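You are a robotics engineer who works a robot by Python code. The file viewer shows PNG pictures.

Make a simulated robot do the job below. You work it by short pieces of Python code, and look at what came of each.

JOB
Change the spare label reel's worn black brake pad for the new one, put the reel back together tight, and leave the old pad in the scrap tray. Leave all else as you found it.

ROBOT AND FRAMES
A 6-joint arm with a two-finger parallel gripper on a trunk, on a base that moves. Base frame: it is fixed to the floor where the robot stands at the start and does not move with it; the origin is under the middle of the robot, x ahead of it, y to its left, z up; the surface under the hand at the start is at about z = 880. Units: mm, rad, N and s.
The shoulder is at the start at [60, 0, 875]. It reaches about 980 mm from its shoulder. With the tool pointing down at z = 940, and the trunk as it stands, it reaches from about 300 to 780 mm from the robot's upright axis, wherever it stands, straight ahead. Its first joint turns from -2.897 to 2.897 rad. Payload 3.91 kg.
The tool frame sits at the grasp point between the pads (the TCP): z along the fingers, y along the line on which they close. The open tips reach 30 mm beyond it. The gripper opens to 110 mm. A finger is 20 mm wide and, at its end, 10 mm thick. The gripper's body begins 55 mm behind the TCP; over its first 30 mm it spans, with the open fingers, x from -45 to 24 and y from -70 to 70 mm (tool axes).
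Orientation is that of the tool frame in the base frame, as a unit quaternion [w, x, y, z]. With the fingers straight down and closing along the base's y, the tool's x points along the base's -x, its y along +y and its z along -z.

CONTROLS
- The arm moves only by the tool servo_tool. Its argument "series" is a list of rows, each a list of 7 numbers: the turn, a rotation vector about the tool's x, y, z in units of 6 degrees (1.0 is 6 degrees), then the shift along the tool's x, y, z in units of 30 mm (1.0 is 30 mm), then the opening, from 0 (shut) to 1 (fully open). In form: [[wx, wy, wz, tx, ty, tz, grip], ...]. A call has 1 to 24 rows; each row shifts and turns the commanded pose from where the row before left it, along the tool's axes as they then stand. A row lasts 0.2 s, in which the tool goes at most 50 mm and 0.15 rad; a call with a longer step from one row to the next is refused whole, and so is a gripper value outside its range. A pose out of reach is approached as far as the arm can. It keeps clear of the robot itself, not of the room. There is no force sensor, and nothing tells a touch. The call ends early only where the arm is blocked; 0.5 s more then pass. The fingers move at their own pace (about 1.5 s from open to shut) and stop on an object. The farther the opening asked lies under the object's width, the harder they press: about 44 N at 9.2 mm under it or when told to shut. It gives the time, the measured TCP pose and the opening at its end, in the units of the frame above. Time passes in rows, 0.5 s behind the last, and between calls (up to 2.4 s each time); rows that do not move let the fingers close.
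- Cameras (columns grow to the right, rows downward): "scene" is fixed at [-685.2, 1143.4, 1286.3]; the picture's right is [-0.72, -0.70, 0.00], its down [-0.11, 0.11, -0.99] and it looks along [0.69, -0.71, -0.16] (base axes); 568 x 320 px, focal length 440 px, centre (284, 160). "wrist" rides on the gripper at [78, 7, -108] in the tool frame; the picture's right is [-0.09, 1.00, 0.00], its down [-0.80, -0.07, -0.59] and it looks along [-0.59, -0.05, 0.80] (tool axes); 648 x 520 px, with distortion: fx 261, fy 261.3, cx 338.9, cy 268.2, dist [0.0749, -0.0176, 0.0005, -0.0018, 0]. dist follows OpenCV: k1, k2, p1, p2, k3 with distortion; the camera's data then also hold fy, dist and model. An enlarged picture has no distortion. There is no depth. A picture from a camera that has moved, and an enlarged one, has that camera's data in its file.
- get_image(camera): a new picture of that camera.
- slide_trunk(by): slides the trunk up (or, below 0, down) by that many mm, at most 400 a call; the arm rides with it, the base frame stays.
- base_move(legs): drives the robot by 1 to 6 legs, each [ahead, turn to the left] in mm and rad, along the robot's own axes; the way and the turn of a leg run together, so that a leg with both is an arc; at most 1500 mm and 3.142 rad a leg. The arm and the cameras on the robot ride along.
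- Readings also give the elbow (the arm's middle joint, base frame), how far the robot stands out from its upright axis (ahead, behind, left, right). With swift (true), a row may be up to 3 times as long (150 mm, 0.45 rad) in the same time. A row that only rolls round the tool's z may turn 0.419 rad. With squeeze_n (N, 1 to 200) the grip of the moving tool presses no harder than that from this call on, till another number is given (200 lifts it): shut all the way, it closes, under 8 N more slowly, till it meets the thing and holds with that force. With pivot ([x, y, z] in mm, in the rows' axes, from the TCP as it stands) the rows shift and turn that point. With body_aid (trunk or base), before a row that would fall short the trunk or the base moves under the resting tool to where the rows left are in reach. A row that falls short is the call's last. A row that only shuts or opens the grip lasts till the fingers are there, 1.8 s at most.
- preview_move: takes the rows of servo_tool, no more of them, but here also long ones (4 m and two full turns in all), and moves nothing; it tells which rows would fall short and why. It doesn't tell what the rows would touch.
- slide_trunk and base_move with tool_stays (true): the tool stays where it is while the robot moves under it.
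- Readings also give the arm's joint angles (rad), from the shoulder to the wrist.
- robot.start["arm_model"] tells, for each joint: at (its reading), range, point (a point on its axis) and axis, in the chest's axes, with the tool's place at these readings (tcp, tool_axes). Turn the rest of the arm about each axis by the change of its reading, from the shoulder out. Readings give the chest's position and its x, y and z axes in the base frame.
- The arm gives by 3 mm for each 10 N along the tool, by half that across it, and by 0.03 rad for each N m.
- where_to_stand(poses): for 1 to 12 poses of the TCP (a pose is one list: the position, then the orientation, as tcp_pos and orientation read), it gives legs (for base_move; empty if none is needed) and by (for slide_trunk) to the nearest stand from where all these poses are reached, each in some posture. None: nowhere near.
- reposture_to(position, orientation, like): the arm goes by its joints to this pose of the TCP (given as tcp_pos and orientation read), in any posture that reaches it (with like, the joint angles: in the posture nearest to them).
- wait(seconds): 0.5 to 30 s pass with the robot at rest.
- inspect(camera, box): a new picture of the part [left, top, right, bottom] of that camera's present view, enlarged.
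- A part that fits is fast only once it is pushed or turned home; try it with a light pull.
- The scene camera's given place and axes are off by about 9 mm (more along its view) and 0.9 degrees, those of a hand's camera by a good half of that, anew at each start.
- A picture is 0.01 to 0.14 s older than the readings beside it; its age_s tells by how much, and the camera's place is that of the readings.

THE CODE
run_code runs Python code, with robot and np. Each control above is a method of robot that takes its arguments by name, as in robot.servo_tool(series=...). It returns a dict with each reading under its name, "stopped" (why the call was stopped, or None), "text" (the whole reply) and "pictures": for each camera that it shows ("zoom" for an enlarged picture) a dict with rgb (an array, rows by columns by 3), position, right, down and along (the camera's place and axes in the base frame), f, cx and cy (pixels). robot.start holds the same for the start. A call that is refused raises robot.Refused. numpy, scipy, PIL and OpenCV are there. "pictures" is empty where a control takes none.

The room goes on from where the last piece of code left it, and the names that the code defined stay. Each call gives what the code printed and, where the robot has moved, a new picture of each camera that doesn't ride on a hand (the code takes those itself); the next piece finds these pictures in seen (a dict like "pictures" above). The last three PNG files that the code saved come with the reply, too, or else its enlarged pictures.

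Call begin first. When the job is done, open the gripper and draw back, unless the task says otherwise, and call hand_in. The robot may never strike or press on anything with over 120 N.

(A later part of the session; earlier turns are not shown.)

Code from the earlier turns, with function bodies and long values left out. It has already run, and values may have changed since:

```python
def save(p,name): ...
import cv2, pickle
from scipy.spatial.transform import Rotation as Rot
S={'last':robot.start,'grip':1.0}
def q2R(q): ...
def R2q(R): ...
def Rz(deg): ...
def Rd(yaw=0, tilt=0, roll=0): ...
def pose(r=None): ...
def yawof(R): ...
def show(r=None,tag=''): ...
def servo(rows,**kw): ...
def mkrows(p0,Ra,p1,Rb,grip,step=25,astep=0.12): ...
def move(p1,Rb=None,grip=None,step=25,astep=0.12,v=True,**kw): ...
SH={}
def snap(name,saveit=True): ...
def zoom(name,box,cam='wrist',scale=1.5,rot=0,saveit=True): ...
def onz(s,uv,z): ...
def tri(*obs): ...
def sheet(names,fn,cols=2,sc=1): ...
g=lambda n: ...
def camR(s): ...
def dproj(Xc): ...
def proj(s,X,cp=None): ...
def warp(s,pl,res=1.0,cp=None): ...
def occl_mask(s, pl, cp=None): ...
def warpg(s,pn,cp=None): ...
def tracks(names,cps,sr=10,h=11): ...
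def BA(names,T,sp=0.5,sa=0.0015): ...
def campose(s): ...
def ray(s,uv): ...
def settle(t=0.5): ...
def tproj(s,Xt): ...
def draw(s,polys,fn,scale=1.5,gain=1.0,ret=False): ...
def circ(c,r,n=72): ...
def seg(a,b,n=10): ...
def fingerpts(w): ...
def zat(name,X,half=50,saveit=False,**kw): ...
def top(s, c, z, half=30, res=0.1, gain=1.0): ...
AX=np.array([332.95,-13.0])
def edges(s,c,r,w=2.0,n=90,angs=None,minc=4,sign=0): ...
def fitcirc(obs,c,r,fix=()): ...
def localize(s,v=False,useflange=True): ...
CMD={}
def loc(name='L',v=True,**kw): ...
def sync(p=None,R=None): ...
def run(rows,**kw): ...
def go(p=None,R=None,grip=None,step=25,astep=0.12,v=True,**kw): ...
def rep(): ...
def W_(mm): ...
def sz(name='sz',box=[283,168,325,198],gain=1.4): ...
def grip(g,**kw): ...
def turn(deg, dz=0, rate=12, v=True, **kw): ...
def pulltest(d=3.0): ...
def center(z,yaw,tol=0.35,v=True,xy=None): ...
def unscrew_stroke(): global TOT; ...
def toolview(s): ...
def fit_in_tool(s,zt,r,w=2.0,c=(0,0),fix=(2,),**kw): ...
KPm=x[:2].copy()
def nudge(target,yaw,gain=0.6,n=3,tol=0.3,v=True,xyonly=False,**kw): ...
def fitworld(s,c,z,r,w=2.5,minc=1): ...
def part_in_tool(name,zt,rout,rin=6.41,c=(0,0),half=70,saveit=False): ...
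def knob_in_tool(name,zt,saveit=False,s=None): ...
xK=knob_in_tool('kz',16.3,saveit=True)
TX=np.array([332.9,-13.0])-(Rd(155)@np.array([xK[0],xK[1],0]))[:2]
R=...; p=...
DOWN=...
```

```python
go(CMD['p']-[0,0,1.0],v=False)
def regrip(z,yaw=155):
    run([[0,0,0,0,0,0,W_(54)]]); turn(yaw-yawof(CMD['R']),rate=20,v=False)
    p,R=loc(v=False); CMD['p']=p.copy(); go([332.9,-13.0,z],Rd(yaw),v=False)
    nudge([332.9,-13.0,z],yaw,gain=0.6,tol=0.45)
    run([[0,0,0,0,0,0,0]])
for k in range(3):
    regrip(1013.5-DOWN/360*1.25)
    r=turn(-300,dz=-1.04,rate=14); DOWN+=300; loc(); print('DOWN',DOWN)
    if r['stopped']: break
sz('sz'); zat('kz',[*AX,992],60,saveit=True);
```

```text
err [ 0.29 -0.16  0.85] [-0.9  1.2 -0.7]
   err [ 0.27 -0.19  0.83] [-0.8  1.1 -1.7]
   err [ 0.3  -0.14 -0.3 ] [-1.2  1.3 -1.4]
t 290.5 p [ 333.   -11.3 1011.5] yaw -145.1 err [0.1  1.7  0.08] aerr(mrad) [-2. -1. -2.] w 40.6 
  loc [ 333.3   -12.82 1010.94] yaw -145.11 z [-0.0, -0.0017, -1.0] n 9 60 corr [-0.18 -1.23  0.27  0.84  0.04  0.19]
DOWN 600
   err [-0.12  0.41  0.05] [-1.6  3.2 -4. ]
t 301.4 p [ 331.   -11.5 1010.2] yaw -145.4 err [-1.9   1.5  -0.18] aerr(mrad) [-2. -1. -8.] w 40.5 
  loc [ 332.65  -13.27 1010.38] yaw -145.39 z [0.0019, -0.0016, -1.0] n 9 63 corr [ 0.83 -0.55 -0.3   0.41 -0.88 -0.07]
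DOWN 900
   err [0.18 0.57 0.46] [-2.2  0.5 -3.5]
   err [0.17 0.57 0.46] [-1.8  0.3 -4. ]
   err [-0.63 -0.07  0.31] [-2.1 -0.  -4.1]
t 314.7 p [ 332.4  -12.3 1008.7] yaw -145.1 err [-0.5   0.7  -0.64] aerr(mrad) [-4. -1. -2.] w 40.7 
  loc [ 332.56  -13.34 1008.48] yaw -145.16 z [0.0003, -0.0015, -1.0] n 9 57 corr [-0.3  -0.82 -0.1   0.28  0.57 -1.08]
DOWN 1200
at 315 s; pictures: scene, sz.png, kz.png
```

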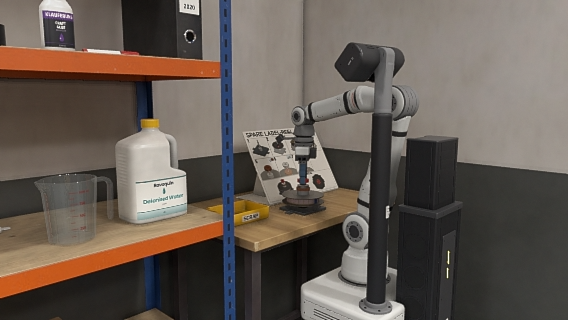

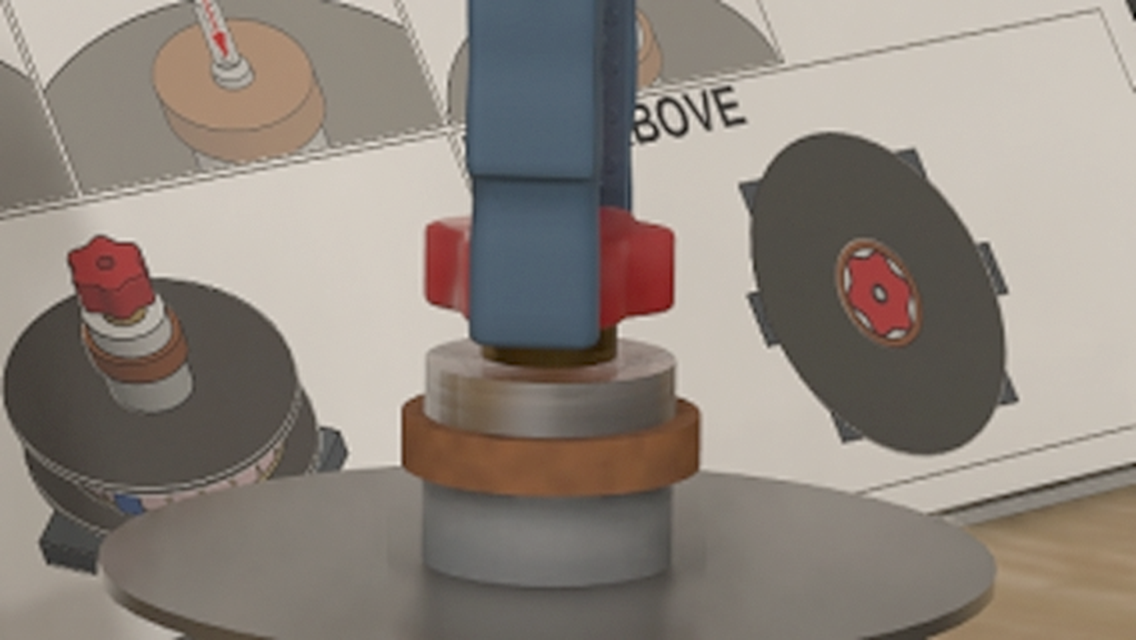

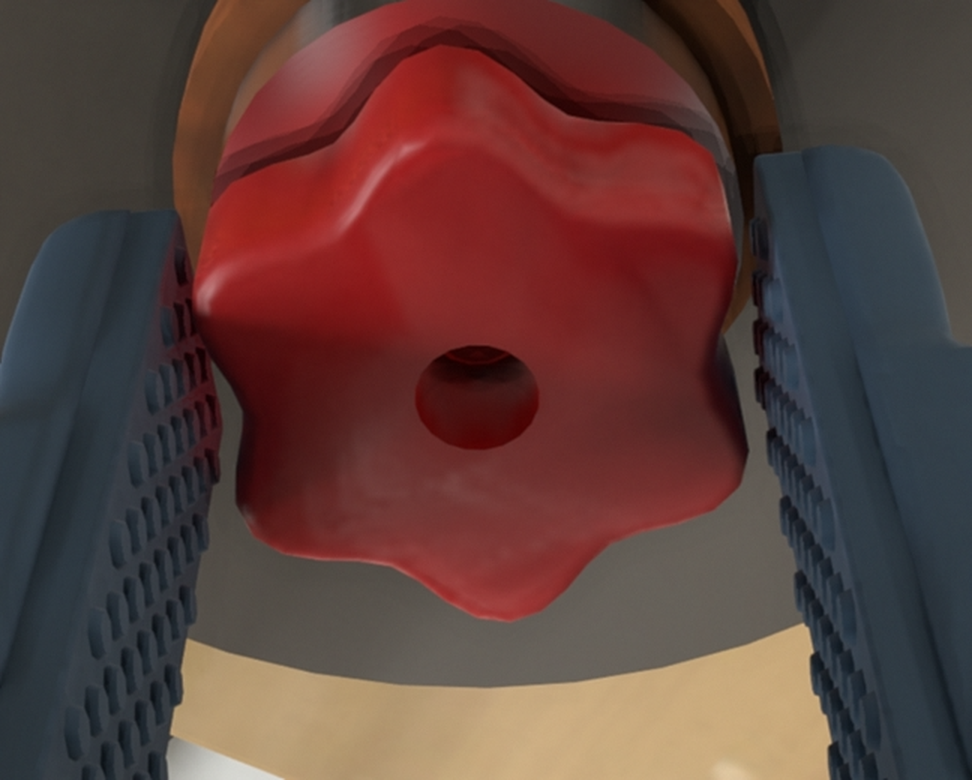

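```python
def knob_phase(s,zt):
    t=toolview(s); c=fit_in_tool(s,zt,4.3,2.0,minc=1)[0]
    a=np.radians(np.arange(120,240,1.0)); rr=np.arange(12,24,0.05)
    X=np.stack([c[0]+np.outer(np.cos(a),rr),c[1]+np.outer(np.sin(a),rr),np.full((len(a),len(rr)),zt)],-1)
    uv=proj(t,X.reshape(-1,3)).astype(np.float32).reshape(len(a),len(rr),2)
    im=cv2.remap(s['rgb'],uv[...,0],uv[...,1],cv2.INTER_LINEAR).astype(float)
    red=(im[...,0]>1.45*im[...,1]); rad=rr[0]+0.05*red.sum(1)
    z=((rad-rad.mean())*np.exp(6j*a)).sum(); return np.degrees(np.angle(z))/6, abs(z)/60
KS={}
def status(tag=''):
    p,R=loc(v=False); zt=p[2]-KS['top']; pp,RR=pose()
    s=zat('kz',pp+RR@np.array([0,0,zt]),60); ph,amp=knob_phase(s,zt)
    lag=(yawof(R)-yawof(CMD['R'])+180)%360-180
    print(tag,'cmd yaw %.1f true %.2f lag %.2f deg  knob phase in hand %.2f (amp %.2f)'%(yawof(CMD['R']),yawof(R),lag,ph,amp),p,'w',S['last']['width'])
    return lag,ph
KS['top']=993.4
regrip(1008.5); lag0,ph0=status('start')
for k in range(20):
    d=30 if DOWN<1350 else 8
    r=turn(-d,dz=-d/360*1.25,rate=6 if d>10 else 3,v=False); DOWN+=d; KS['top']-=d/360*1.25
    lag,ph=status(str(DOWN))
    if r['stopped'] or lag>1.2 or abs(ph-ph0)>2 or yawof(CMD['R'])<-160: break
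sz('sz')
```

```text
err [-0.29 -0.1  -0.26] [-1.2 -1.9 -3.7]
start cmd yaw 155.0 true 154.77 lag -0.23 deg  knob phase in hand -1.29 (amp 1.97) [ 332.68  -12.92 1007.9 ] w 40.7
1230 cmd yaw 125.0 true 124.94 lag -0.06 deg  knob phase in hand -1.35 (amp 1.97) [ 332.77  -12.98 1007.75] w 40.7
1260 cmd yaw 95.0 true 94.69 lag -0.31 deg  knob phase in hand -1.58 (amp 1.97) [ 332.7   -12.81 1007.62] w 40.7
1290 cmd yaw 65.0 true 64.76 lag -0.24 deg  knob phase in hand -1.45 (amp 1.96) [ 332.98  -12.55 1007.42] w 40.7
1320 cmd yaw 35.0 true 34.85 lag -0.15 deg  knob phase in hand -1.49 (amp 2.02) [ 333.17  -12.72 1007.58] w 40.7
1350 cmd yaw 5.0 true 4.83 lag -0.17 deg  knob phase in hand -1.52 (amp 2.06) [ 333.35  -12.84 1007.42] w 40.7
1358 cmd yaw -3.0 true -2.92 lag 0.08 deg  knob phase in hand -1.55 (amp 2.06) [ 333.39  -12.91 1007.44] w 40.7
1366 cmd yaw -11.0 true -10.96 lag 0.04 deg  knob phase in hand -1.46 (amp 2.09) [ 333.3   -12.86 1007.26] w 40.7
1374 cmd yaw -19.0 true -18.99 lag 0.01 deg  knob phase in hand -1.57 (amp 2.09) [ 333.49  -12.89 1007.23] w 40.7
1382 cmd yaw -27.0 true -26.94 lag 0.06 deg  knob phase in hand -1.49 (amp 2.06) [ 333.31  -12.95 1007.28] w 40.7
1390 cmd yaw -35.0 true -34.96 lag 0.04 deg  knob phase in hand -1.41 (amp 2.06) [ 333.39  -13.11 1007.34] w 40.7
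1398 cmd yaw -43.0 true -42.94 lag 0.06 deg  knob phase in hand -1.52 (amp 2.06) [ 333.19  -13.06 1007.19] w 40.7
1406 cmd yaw -51.0 true -50.83 lag 0.17 deg  knob phase in hand -1.41 (amp 2.05) [ 333.08  -13.19 1007.2 ] w 40.7
1414 cmd yaw -59.0 true -59.04 lag -0.04 deg  knob phase in hand -1.49 (amp 2.03) [ 333.21  -13.17 1007.12] w 40.7
1422 cmd yaw -67.0 true -66.99 lag 0.01 deg  knob phase in hand -1.49 (amp 2.01) [ 333.27  -13.24 1007.19] w 40.7
1430 cmd yaw -75.0 true -74.97 lag 0.03 deg  knob phase in hand -1.42 (amp 1.99) [ 333.3   -13.26 1007.18] w 40.7
1438 cmd yaw -83.0 true -82.83 lag 0.17 deg  knob phase in hand -1.29 (amp 1.97) [ 333.17  -13.34 1007.15] w 40.7
1446 cmd yaw -91.0 true -91.03 lag -0.03 deg  knob phase in hand -1.27 (amp 1.97) [ 333.21  -13.33 1007.06] w 40.7
1454 cmd yaw -99.0 true -98.79 lag 0.21 deg  knob phase in hand -1.30 (amp 1.97) [ 333.09  -13.37 1007.02] w 40.7
1462 cmd yaw -107.0 true -106.96 lag 0.04 deg  knob phase in hand -1.31 (amp 1.97) [ 333.08  -13.43 1006.98] w 40.7
1470 cmd yaw -115.0 true -114.77 lag 0.23 deg  knob phase in hand -1.36 (amp 1.98) [ 332.96  -13.4  1006.96] w 40.7
at 343 s; pictures: scene, sz.png
```

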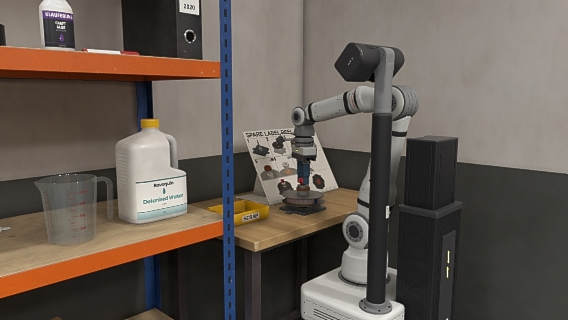

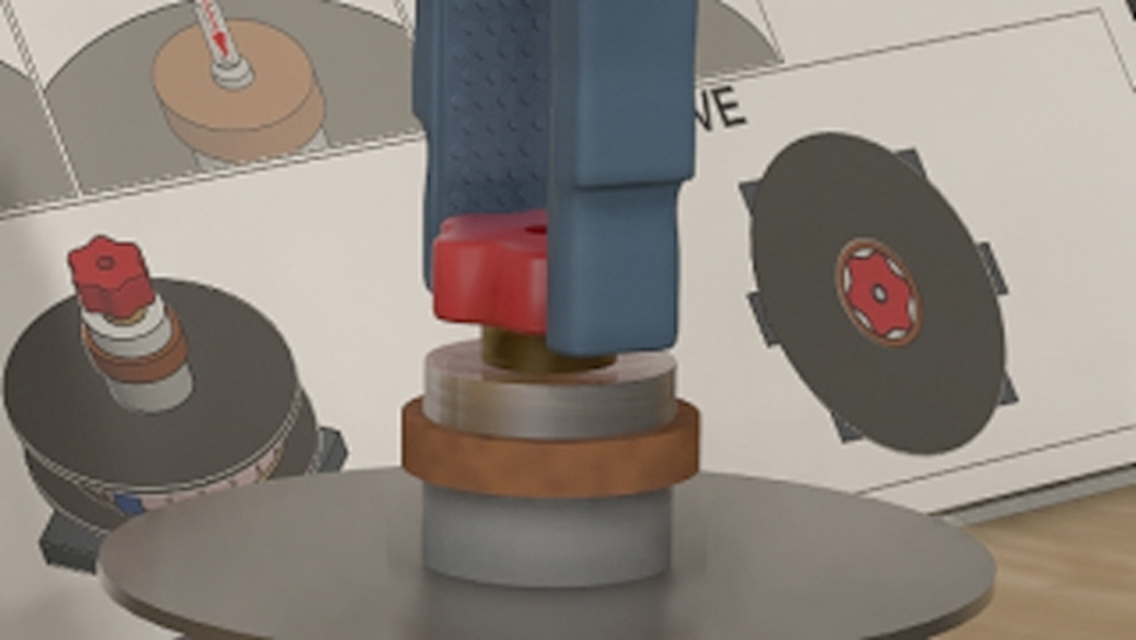

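```python
regrip(1007.5,yaw=5); lag0,ph0=status('start')
for k in range(20):
    d=5
    r=turn(-d,dz=-d/360*1.25,rate=2.5,v=False); DOWN+=d; KS['top']-=d/360*1.25
    lag,ph=status(str(DOWN))
    if r['stopped'] or lag>1.2 or abs(ph-ph0)>2: break
sz('sz'); print(S['last']['text'])
```

```text
err [-0.09 -0.27 -0.08] [ 2.   1.1 -3.8]
start cmd yaw 5.0 true 4.74 lag -0.26 deg  knob phase in hand -1.89 (amp 2.05) [ 332.75  -12.88 1008.2 ] w 40.8
1475 cmd yaw -0.0 true 0.24 lag 0.24 deg  knob phase in hand -1.89 (amp 2.03) [ 332.66  -12.88 1008.07] w 40.8
1480 cmd yaw -5.0 true -4.55 lag 0.45 deg  knob phase in hand -1.87 (amp 2.06) [ 332.6   -12.93 1008.26] w 40.8
1485 cmd yaw -10.0 true -9.55 lag 0.45 deg  knob phase in hand -1.88 (amp 2.09) [ 332.82  -12.89 1008.34] w 40.8
1490 cmd yaw -15.0 true -14.51 lag 0.49 deg  knob phase in hand -1.94 (amp 2.10) [ 332.75  -12.86 1008.18] w 40.8
1495 cmd yaw -20.0 true -19.44 lag 0.56 deg  knob phase in hand -1.97 (amp 2.10) [ 332.64  -12.8  1008.24] w 40.8
1500 cmd yaw -25.0 true -24.54 lag 0.46 deg  knob phase in hand -1.92 (amp 2.09) [ 332.94  -12.83 1008.3 ] w 40.8
1505 cmd yaw -30.0 true -29.31 lag 0.69 deg  knob phase in hand -1.91 (amp 2.06) [ 332.79  -12.89 1008.19] w 40.8
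1510 cmd yaw -35.0 true -34.56 lag 0.44 deg  knob phase in hand -1.88 (amp 2.05) [ 332.79  -12.81 1008.17] w 40.8
1515 cmd yaw -40.0 true -39.51 lag 0.49 deg  knob phase in hand -1.96 (amp 2.06) [ 332.86  -12.87 1008.18] w 40.8
1520 cmd yaw -45.0 true -44.42 lag 0.58 deg  knob phase in hand -1.97 (amp 2.07) [ 332.86  -12.92 1008.18] w 40.8
1525 cmd yaw -50.0 true -49.09 lag 0.91 deg  knob phase in hand -2.20 (amp 2.06) [ 332.8   -12.72 1008.2 ] w 40.8
1530 cmd yaw -55.0 true -54.28 lag 0.72 deg  knob phase in hand -2.27 (amp 2.05) [ 332.83  -12.7  1008.2 ] w 40.8
1535 cmd yaw -60.0 true -59.39 lag 0.61 deg  knob phase in hand -3.64 (amp 2.04) [ 333.24  -13.05 1008.14] w 40.8
1540 cmd yaw -65.0 true -64.90 lag 0.10 deg  knob phase in hand -9.19 (amp 2.04) [ 333.52  -14.02 1008.23] w 40.4
time_s: 358.2
tcp_pos: [332.4, -13.9, 1008.9]
orientation: [-0.001, 0.537, 0.844, 0.002]
width: 40.4
joint angles: [0.051, -0.332, 0.0, 2.145, 0.003, 1.328, 1.08]
elbow: [-35.6, 5.4, 1267.0]
joints allow a turn about the tool's z of: [1.92, -4.014]
trunk travel left (down, up): [-300.0, 310.0]
robot x, y, heading: [0.3, -2.3, -0.0]
stands out: [394.0, 260.0, 263.0, 263.0]
chest position: [-0.4, 0.9, 875.4]
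chest axes: [[1.0, 0.0, -0.0001], [0.0, 1.0, 0.0], [0.0001, 0.0, 1.0]]
at 358 s; pictures: scene, sz.png
```

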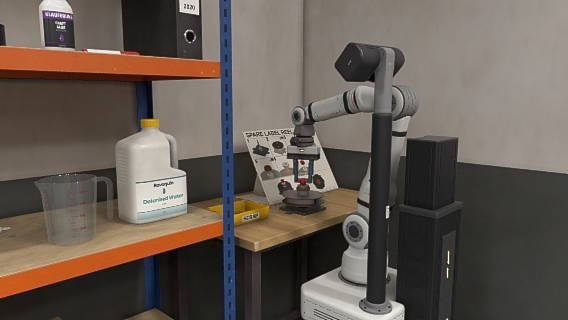

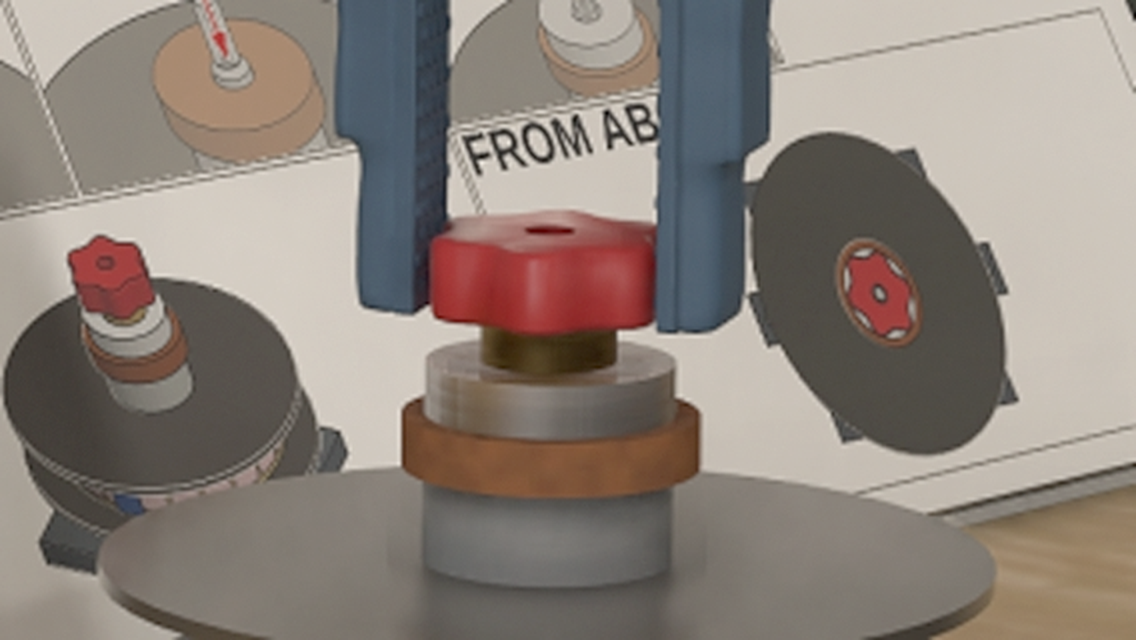

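```python
KS['top']=992.3
run([[0,0,0,0,0,0,W_(54)]]); settle()
p,R=loc(); sync(p,R); go([332.9,-13.0,1008],Rd(-56),v=False); nudge([332.9,-13.0,1008],-56,tol=0.45); status('open')
grip(0.0); status('shut')
for k in range(3):
    r=turn(-4,rate=2,v=False); status('check')
pulltest(3.0); go(CMD['p']-[0,0,2],v=False)
grip(W_(70)); status('released')
```

```text
loc [ 333.56  -14.03 1009.09] yaw -65.40 z [-0.001, 0.0039, -1.0] n 3 63 corr [ 0.32 -0.67  0.12 -0.28  0.26  0.26]
   err [-0.36  0.13 -0.19] [-6.5  2.3  0.1]
open cmd yaw -56.0 true -55.98 lag 0.02 deg  knob phase in hand -0.12 (amp 2.04) [ 332.54  -12.86 1007.82] w 54.0
t 362.3 p [ 332.2  -12.9 1008.2] yaw -55.9 err [-0.7  0.1  0.2] aerr(mrad) [-7. -1.  1.] w 40.6 
shut cmd yaw -56.0 true -55.98 lag 0.02 deg  knob phase in hand -0.16 (amp 2.03) [ 332.83  -12.58 1007.68] w 40.6
check cmd yaw -60.0 true -58.82 lag 1.18 deg  knob phase in hand -3.03 (amp 2.03) [ 332.65  -12.23 1007.65] w 40.6
check cmd yaw -64.0 true -63.15 lag 0.85 deg  knob phase in hand -7.46 (amp 2.03) [ 332.63  -12.04 1007.6 ] w 40.1
check cmd yaw -68.0 true -66.97 lag 1.03 deg  knob phase in hand -11.23 (amp 2.04) [ 332.63  -12.1  1007.56] w 40.2
  pull: cmd z 1008.00, cam z 1007.55 -> 1007.58, read 1007.2 -> 1007.2 w 39.9
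t 366.7 p [ 331.6  -12.5 1008.1] yaw -68.0 err [-1.3  0.5 -0.9] aerr(mrad) [-2. -3.  0.] w 70.0 
released cmd yaw -68.0 true -67.96 lag 0.04 deg  knob phase in hand -12.22 (amp 2.04) [ 331.97  -12.84 1008.38] w 70.0
at 367 s; pictures: scene, 689_zoom.png, 692_zoom.png, 700_zoom.png
```

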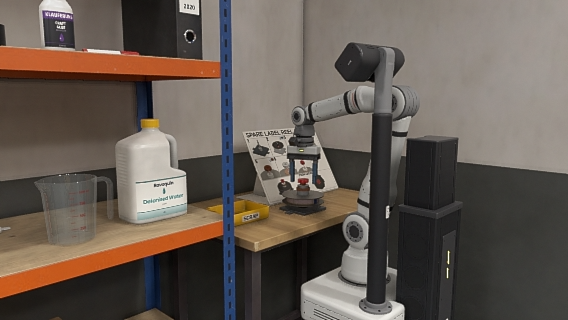

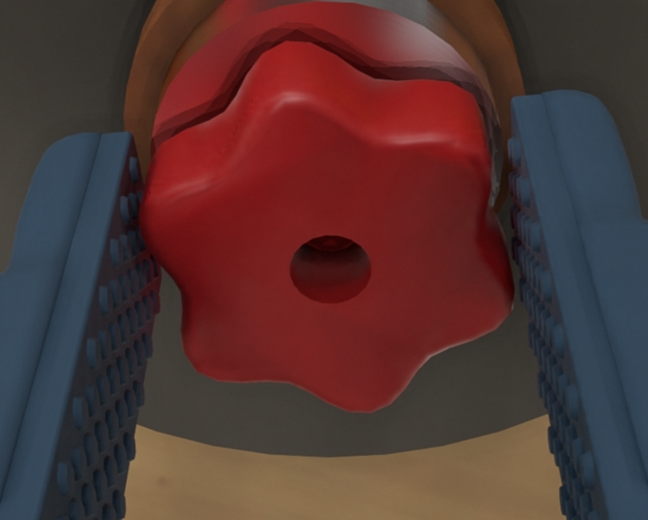

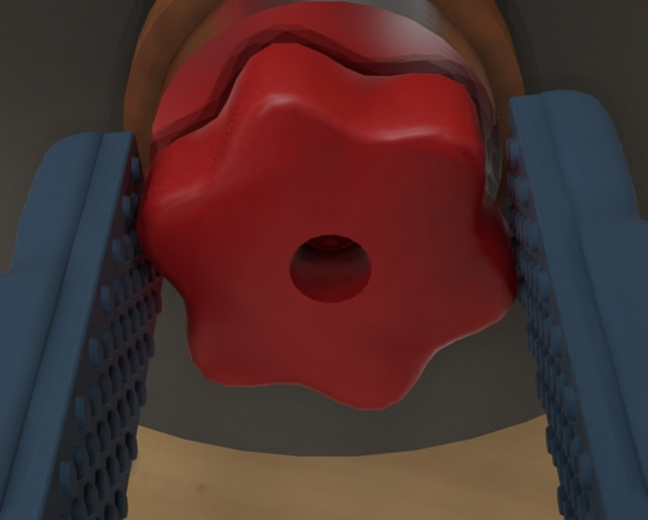

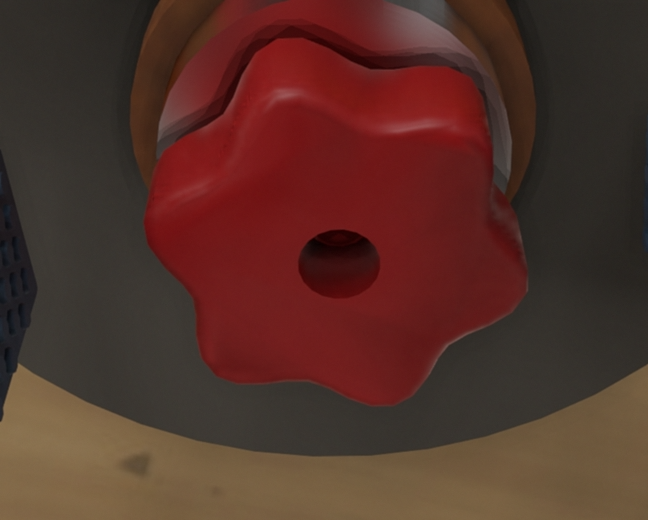

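```python
go(CMD['p']+[0,0,70],grip=1.0,step=15); go([400,10,1165],Rd(0)); settle(1.0); loc('end')
sheet(['v1','end'],'cmp.png')
r=robot.inspect(camera='scene',box=[270,172,340,222]); p=r['pictures']['zoom']; draw(p,[],'c.png',2,1.0)
s=zat('tz',[405,215,890],80,saveit=True)
```

```text
t 368.2 p [ 331.6  -12.2 1077.8] yaw -68.0 err [-1.3  0.8 -1.2] aerr(mrad) [-2. -3.  0.] w 110.0 
t 370.7 p [ 397.8   11.8 1164.2] yaw 0.2 err [-2.2  1.8 -0.8] aerr(mrad) [-6. -2.  4.] w 110.0 
  loc [ 399.29   11.51 1164.05] yaw 0.09 z [0.0013, -0.0061, -1.0] n 68 69 corr [ 0.68  0.18 -0.17 -0.06 -0.7   0.24]
at 372 s; pictures: scene, cmp.png, c.png, tz.png
```

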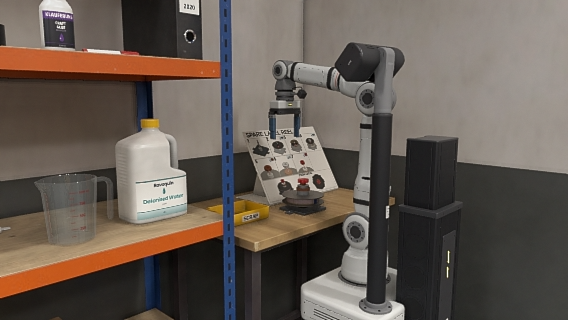

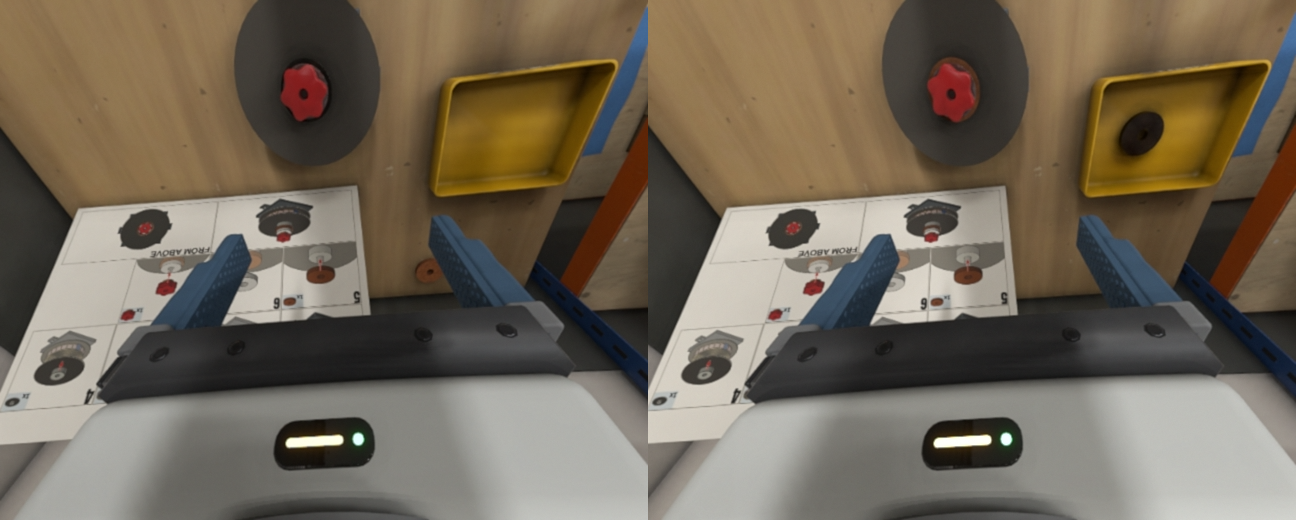

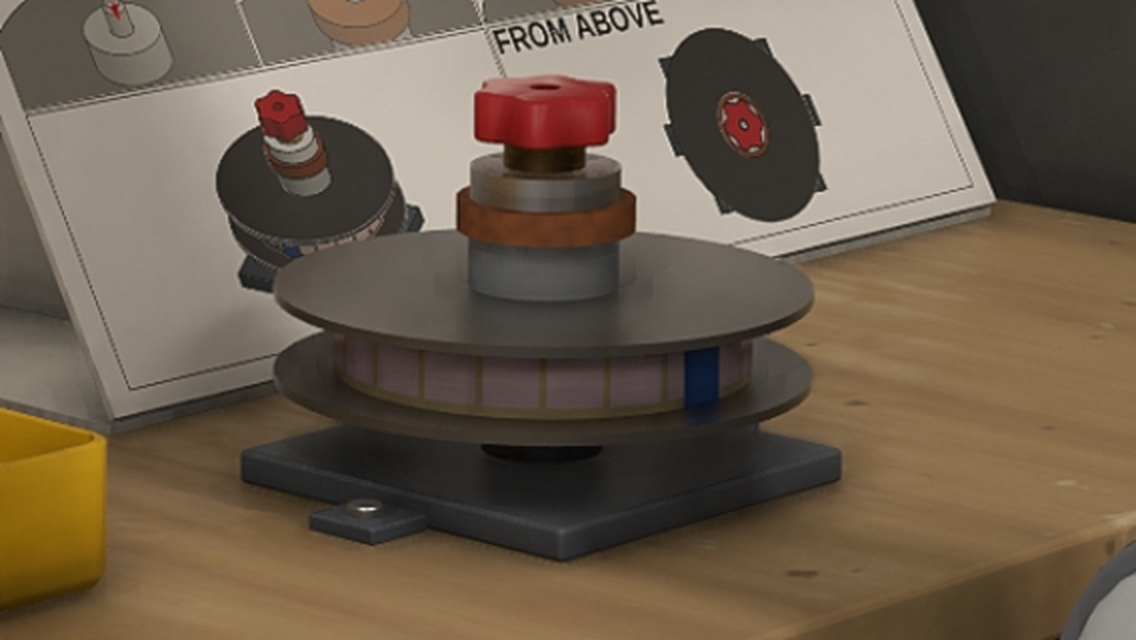

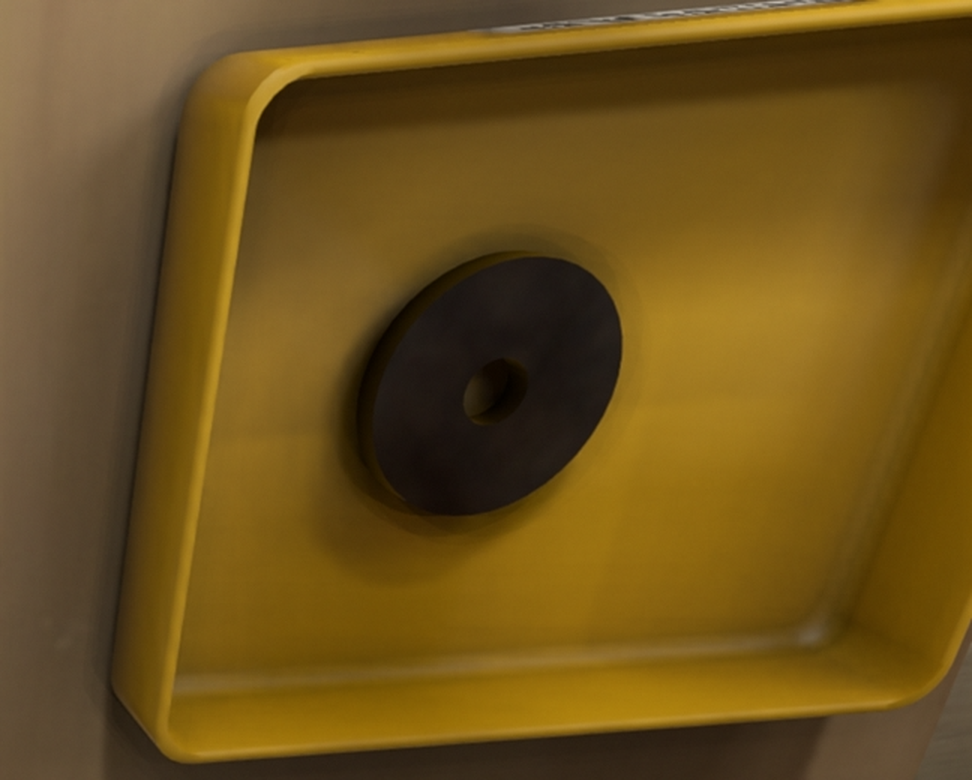

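Request:
hand_in()

```text
Handed in.
```

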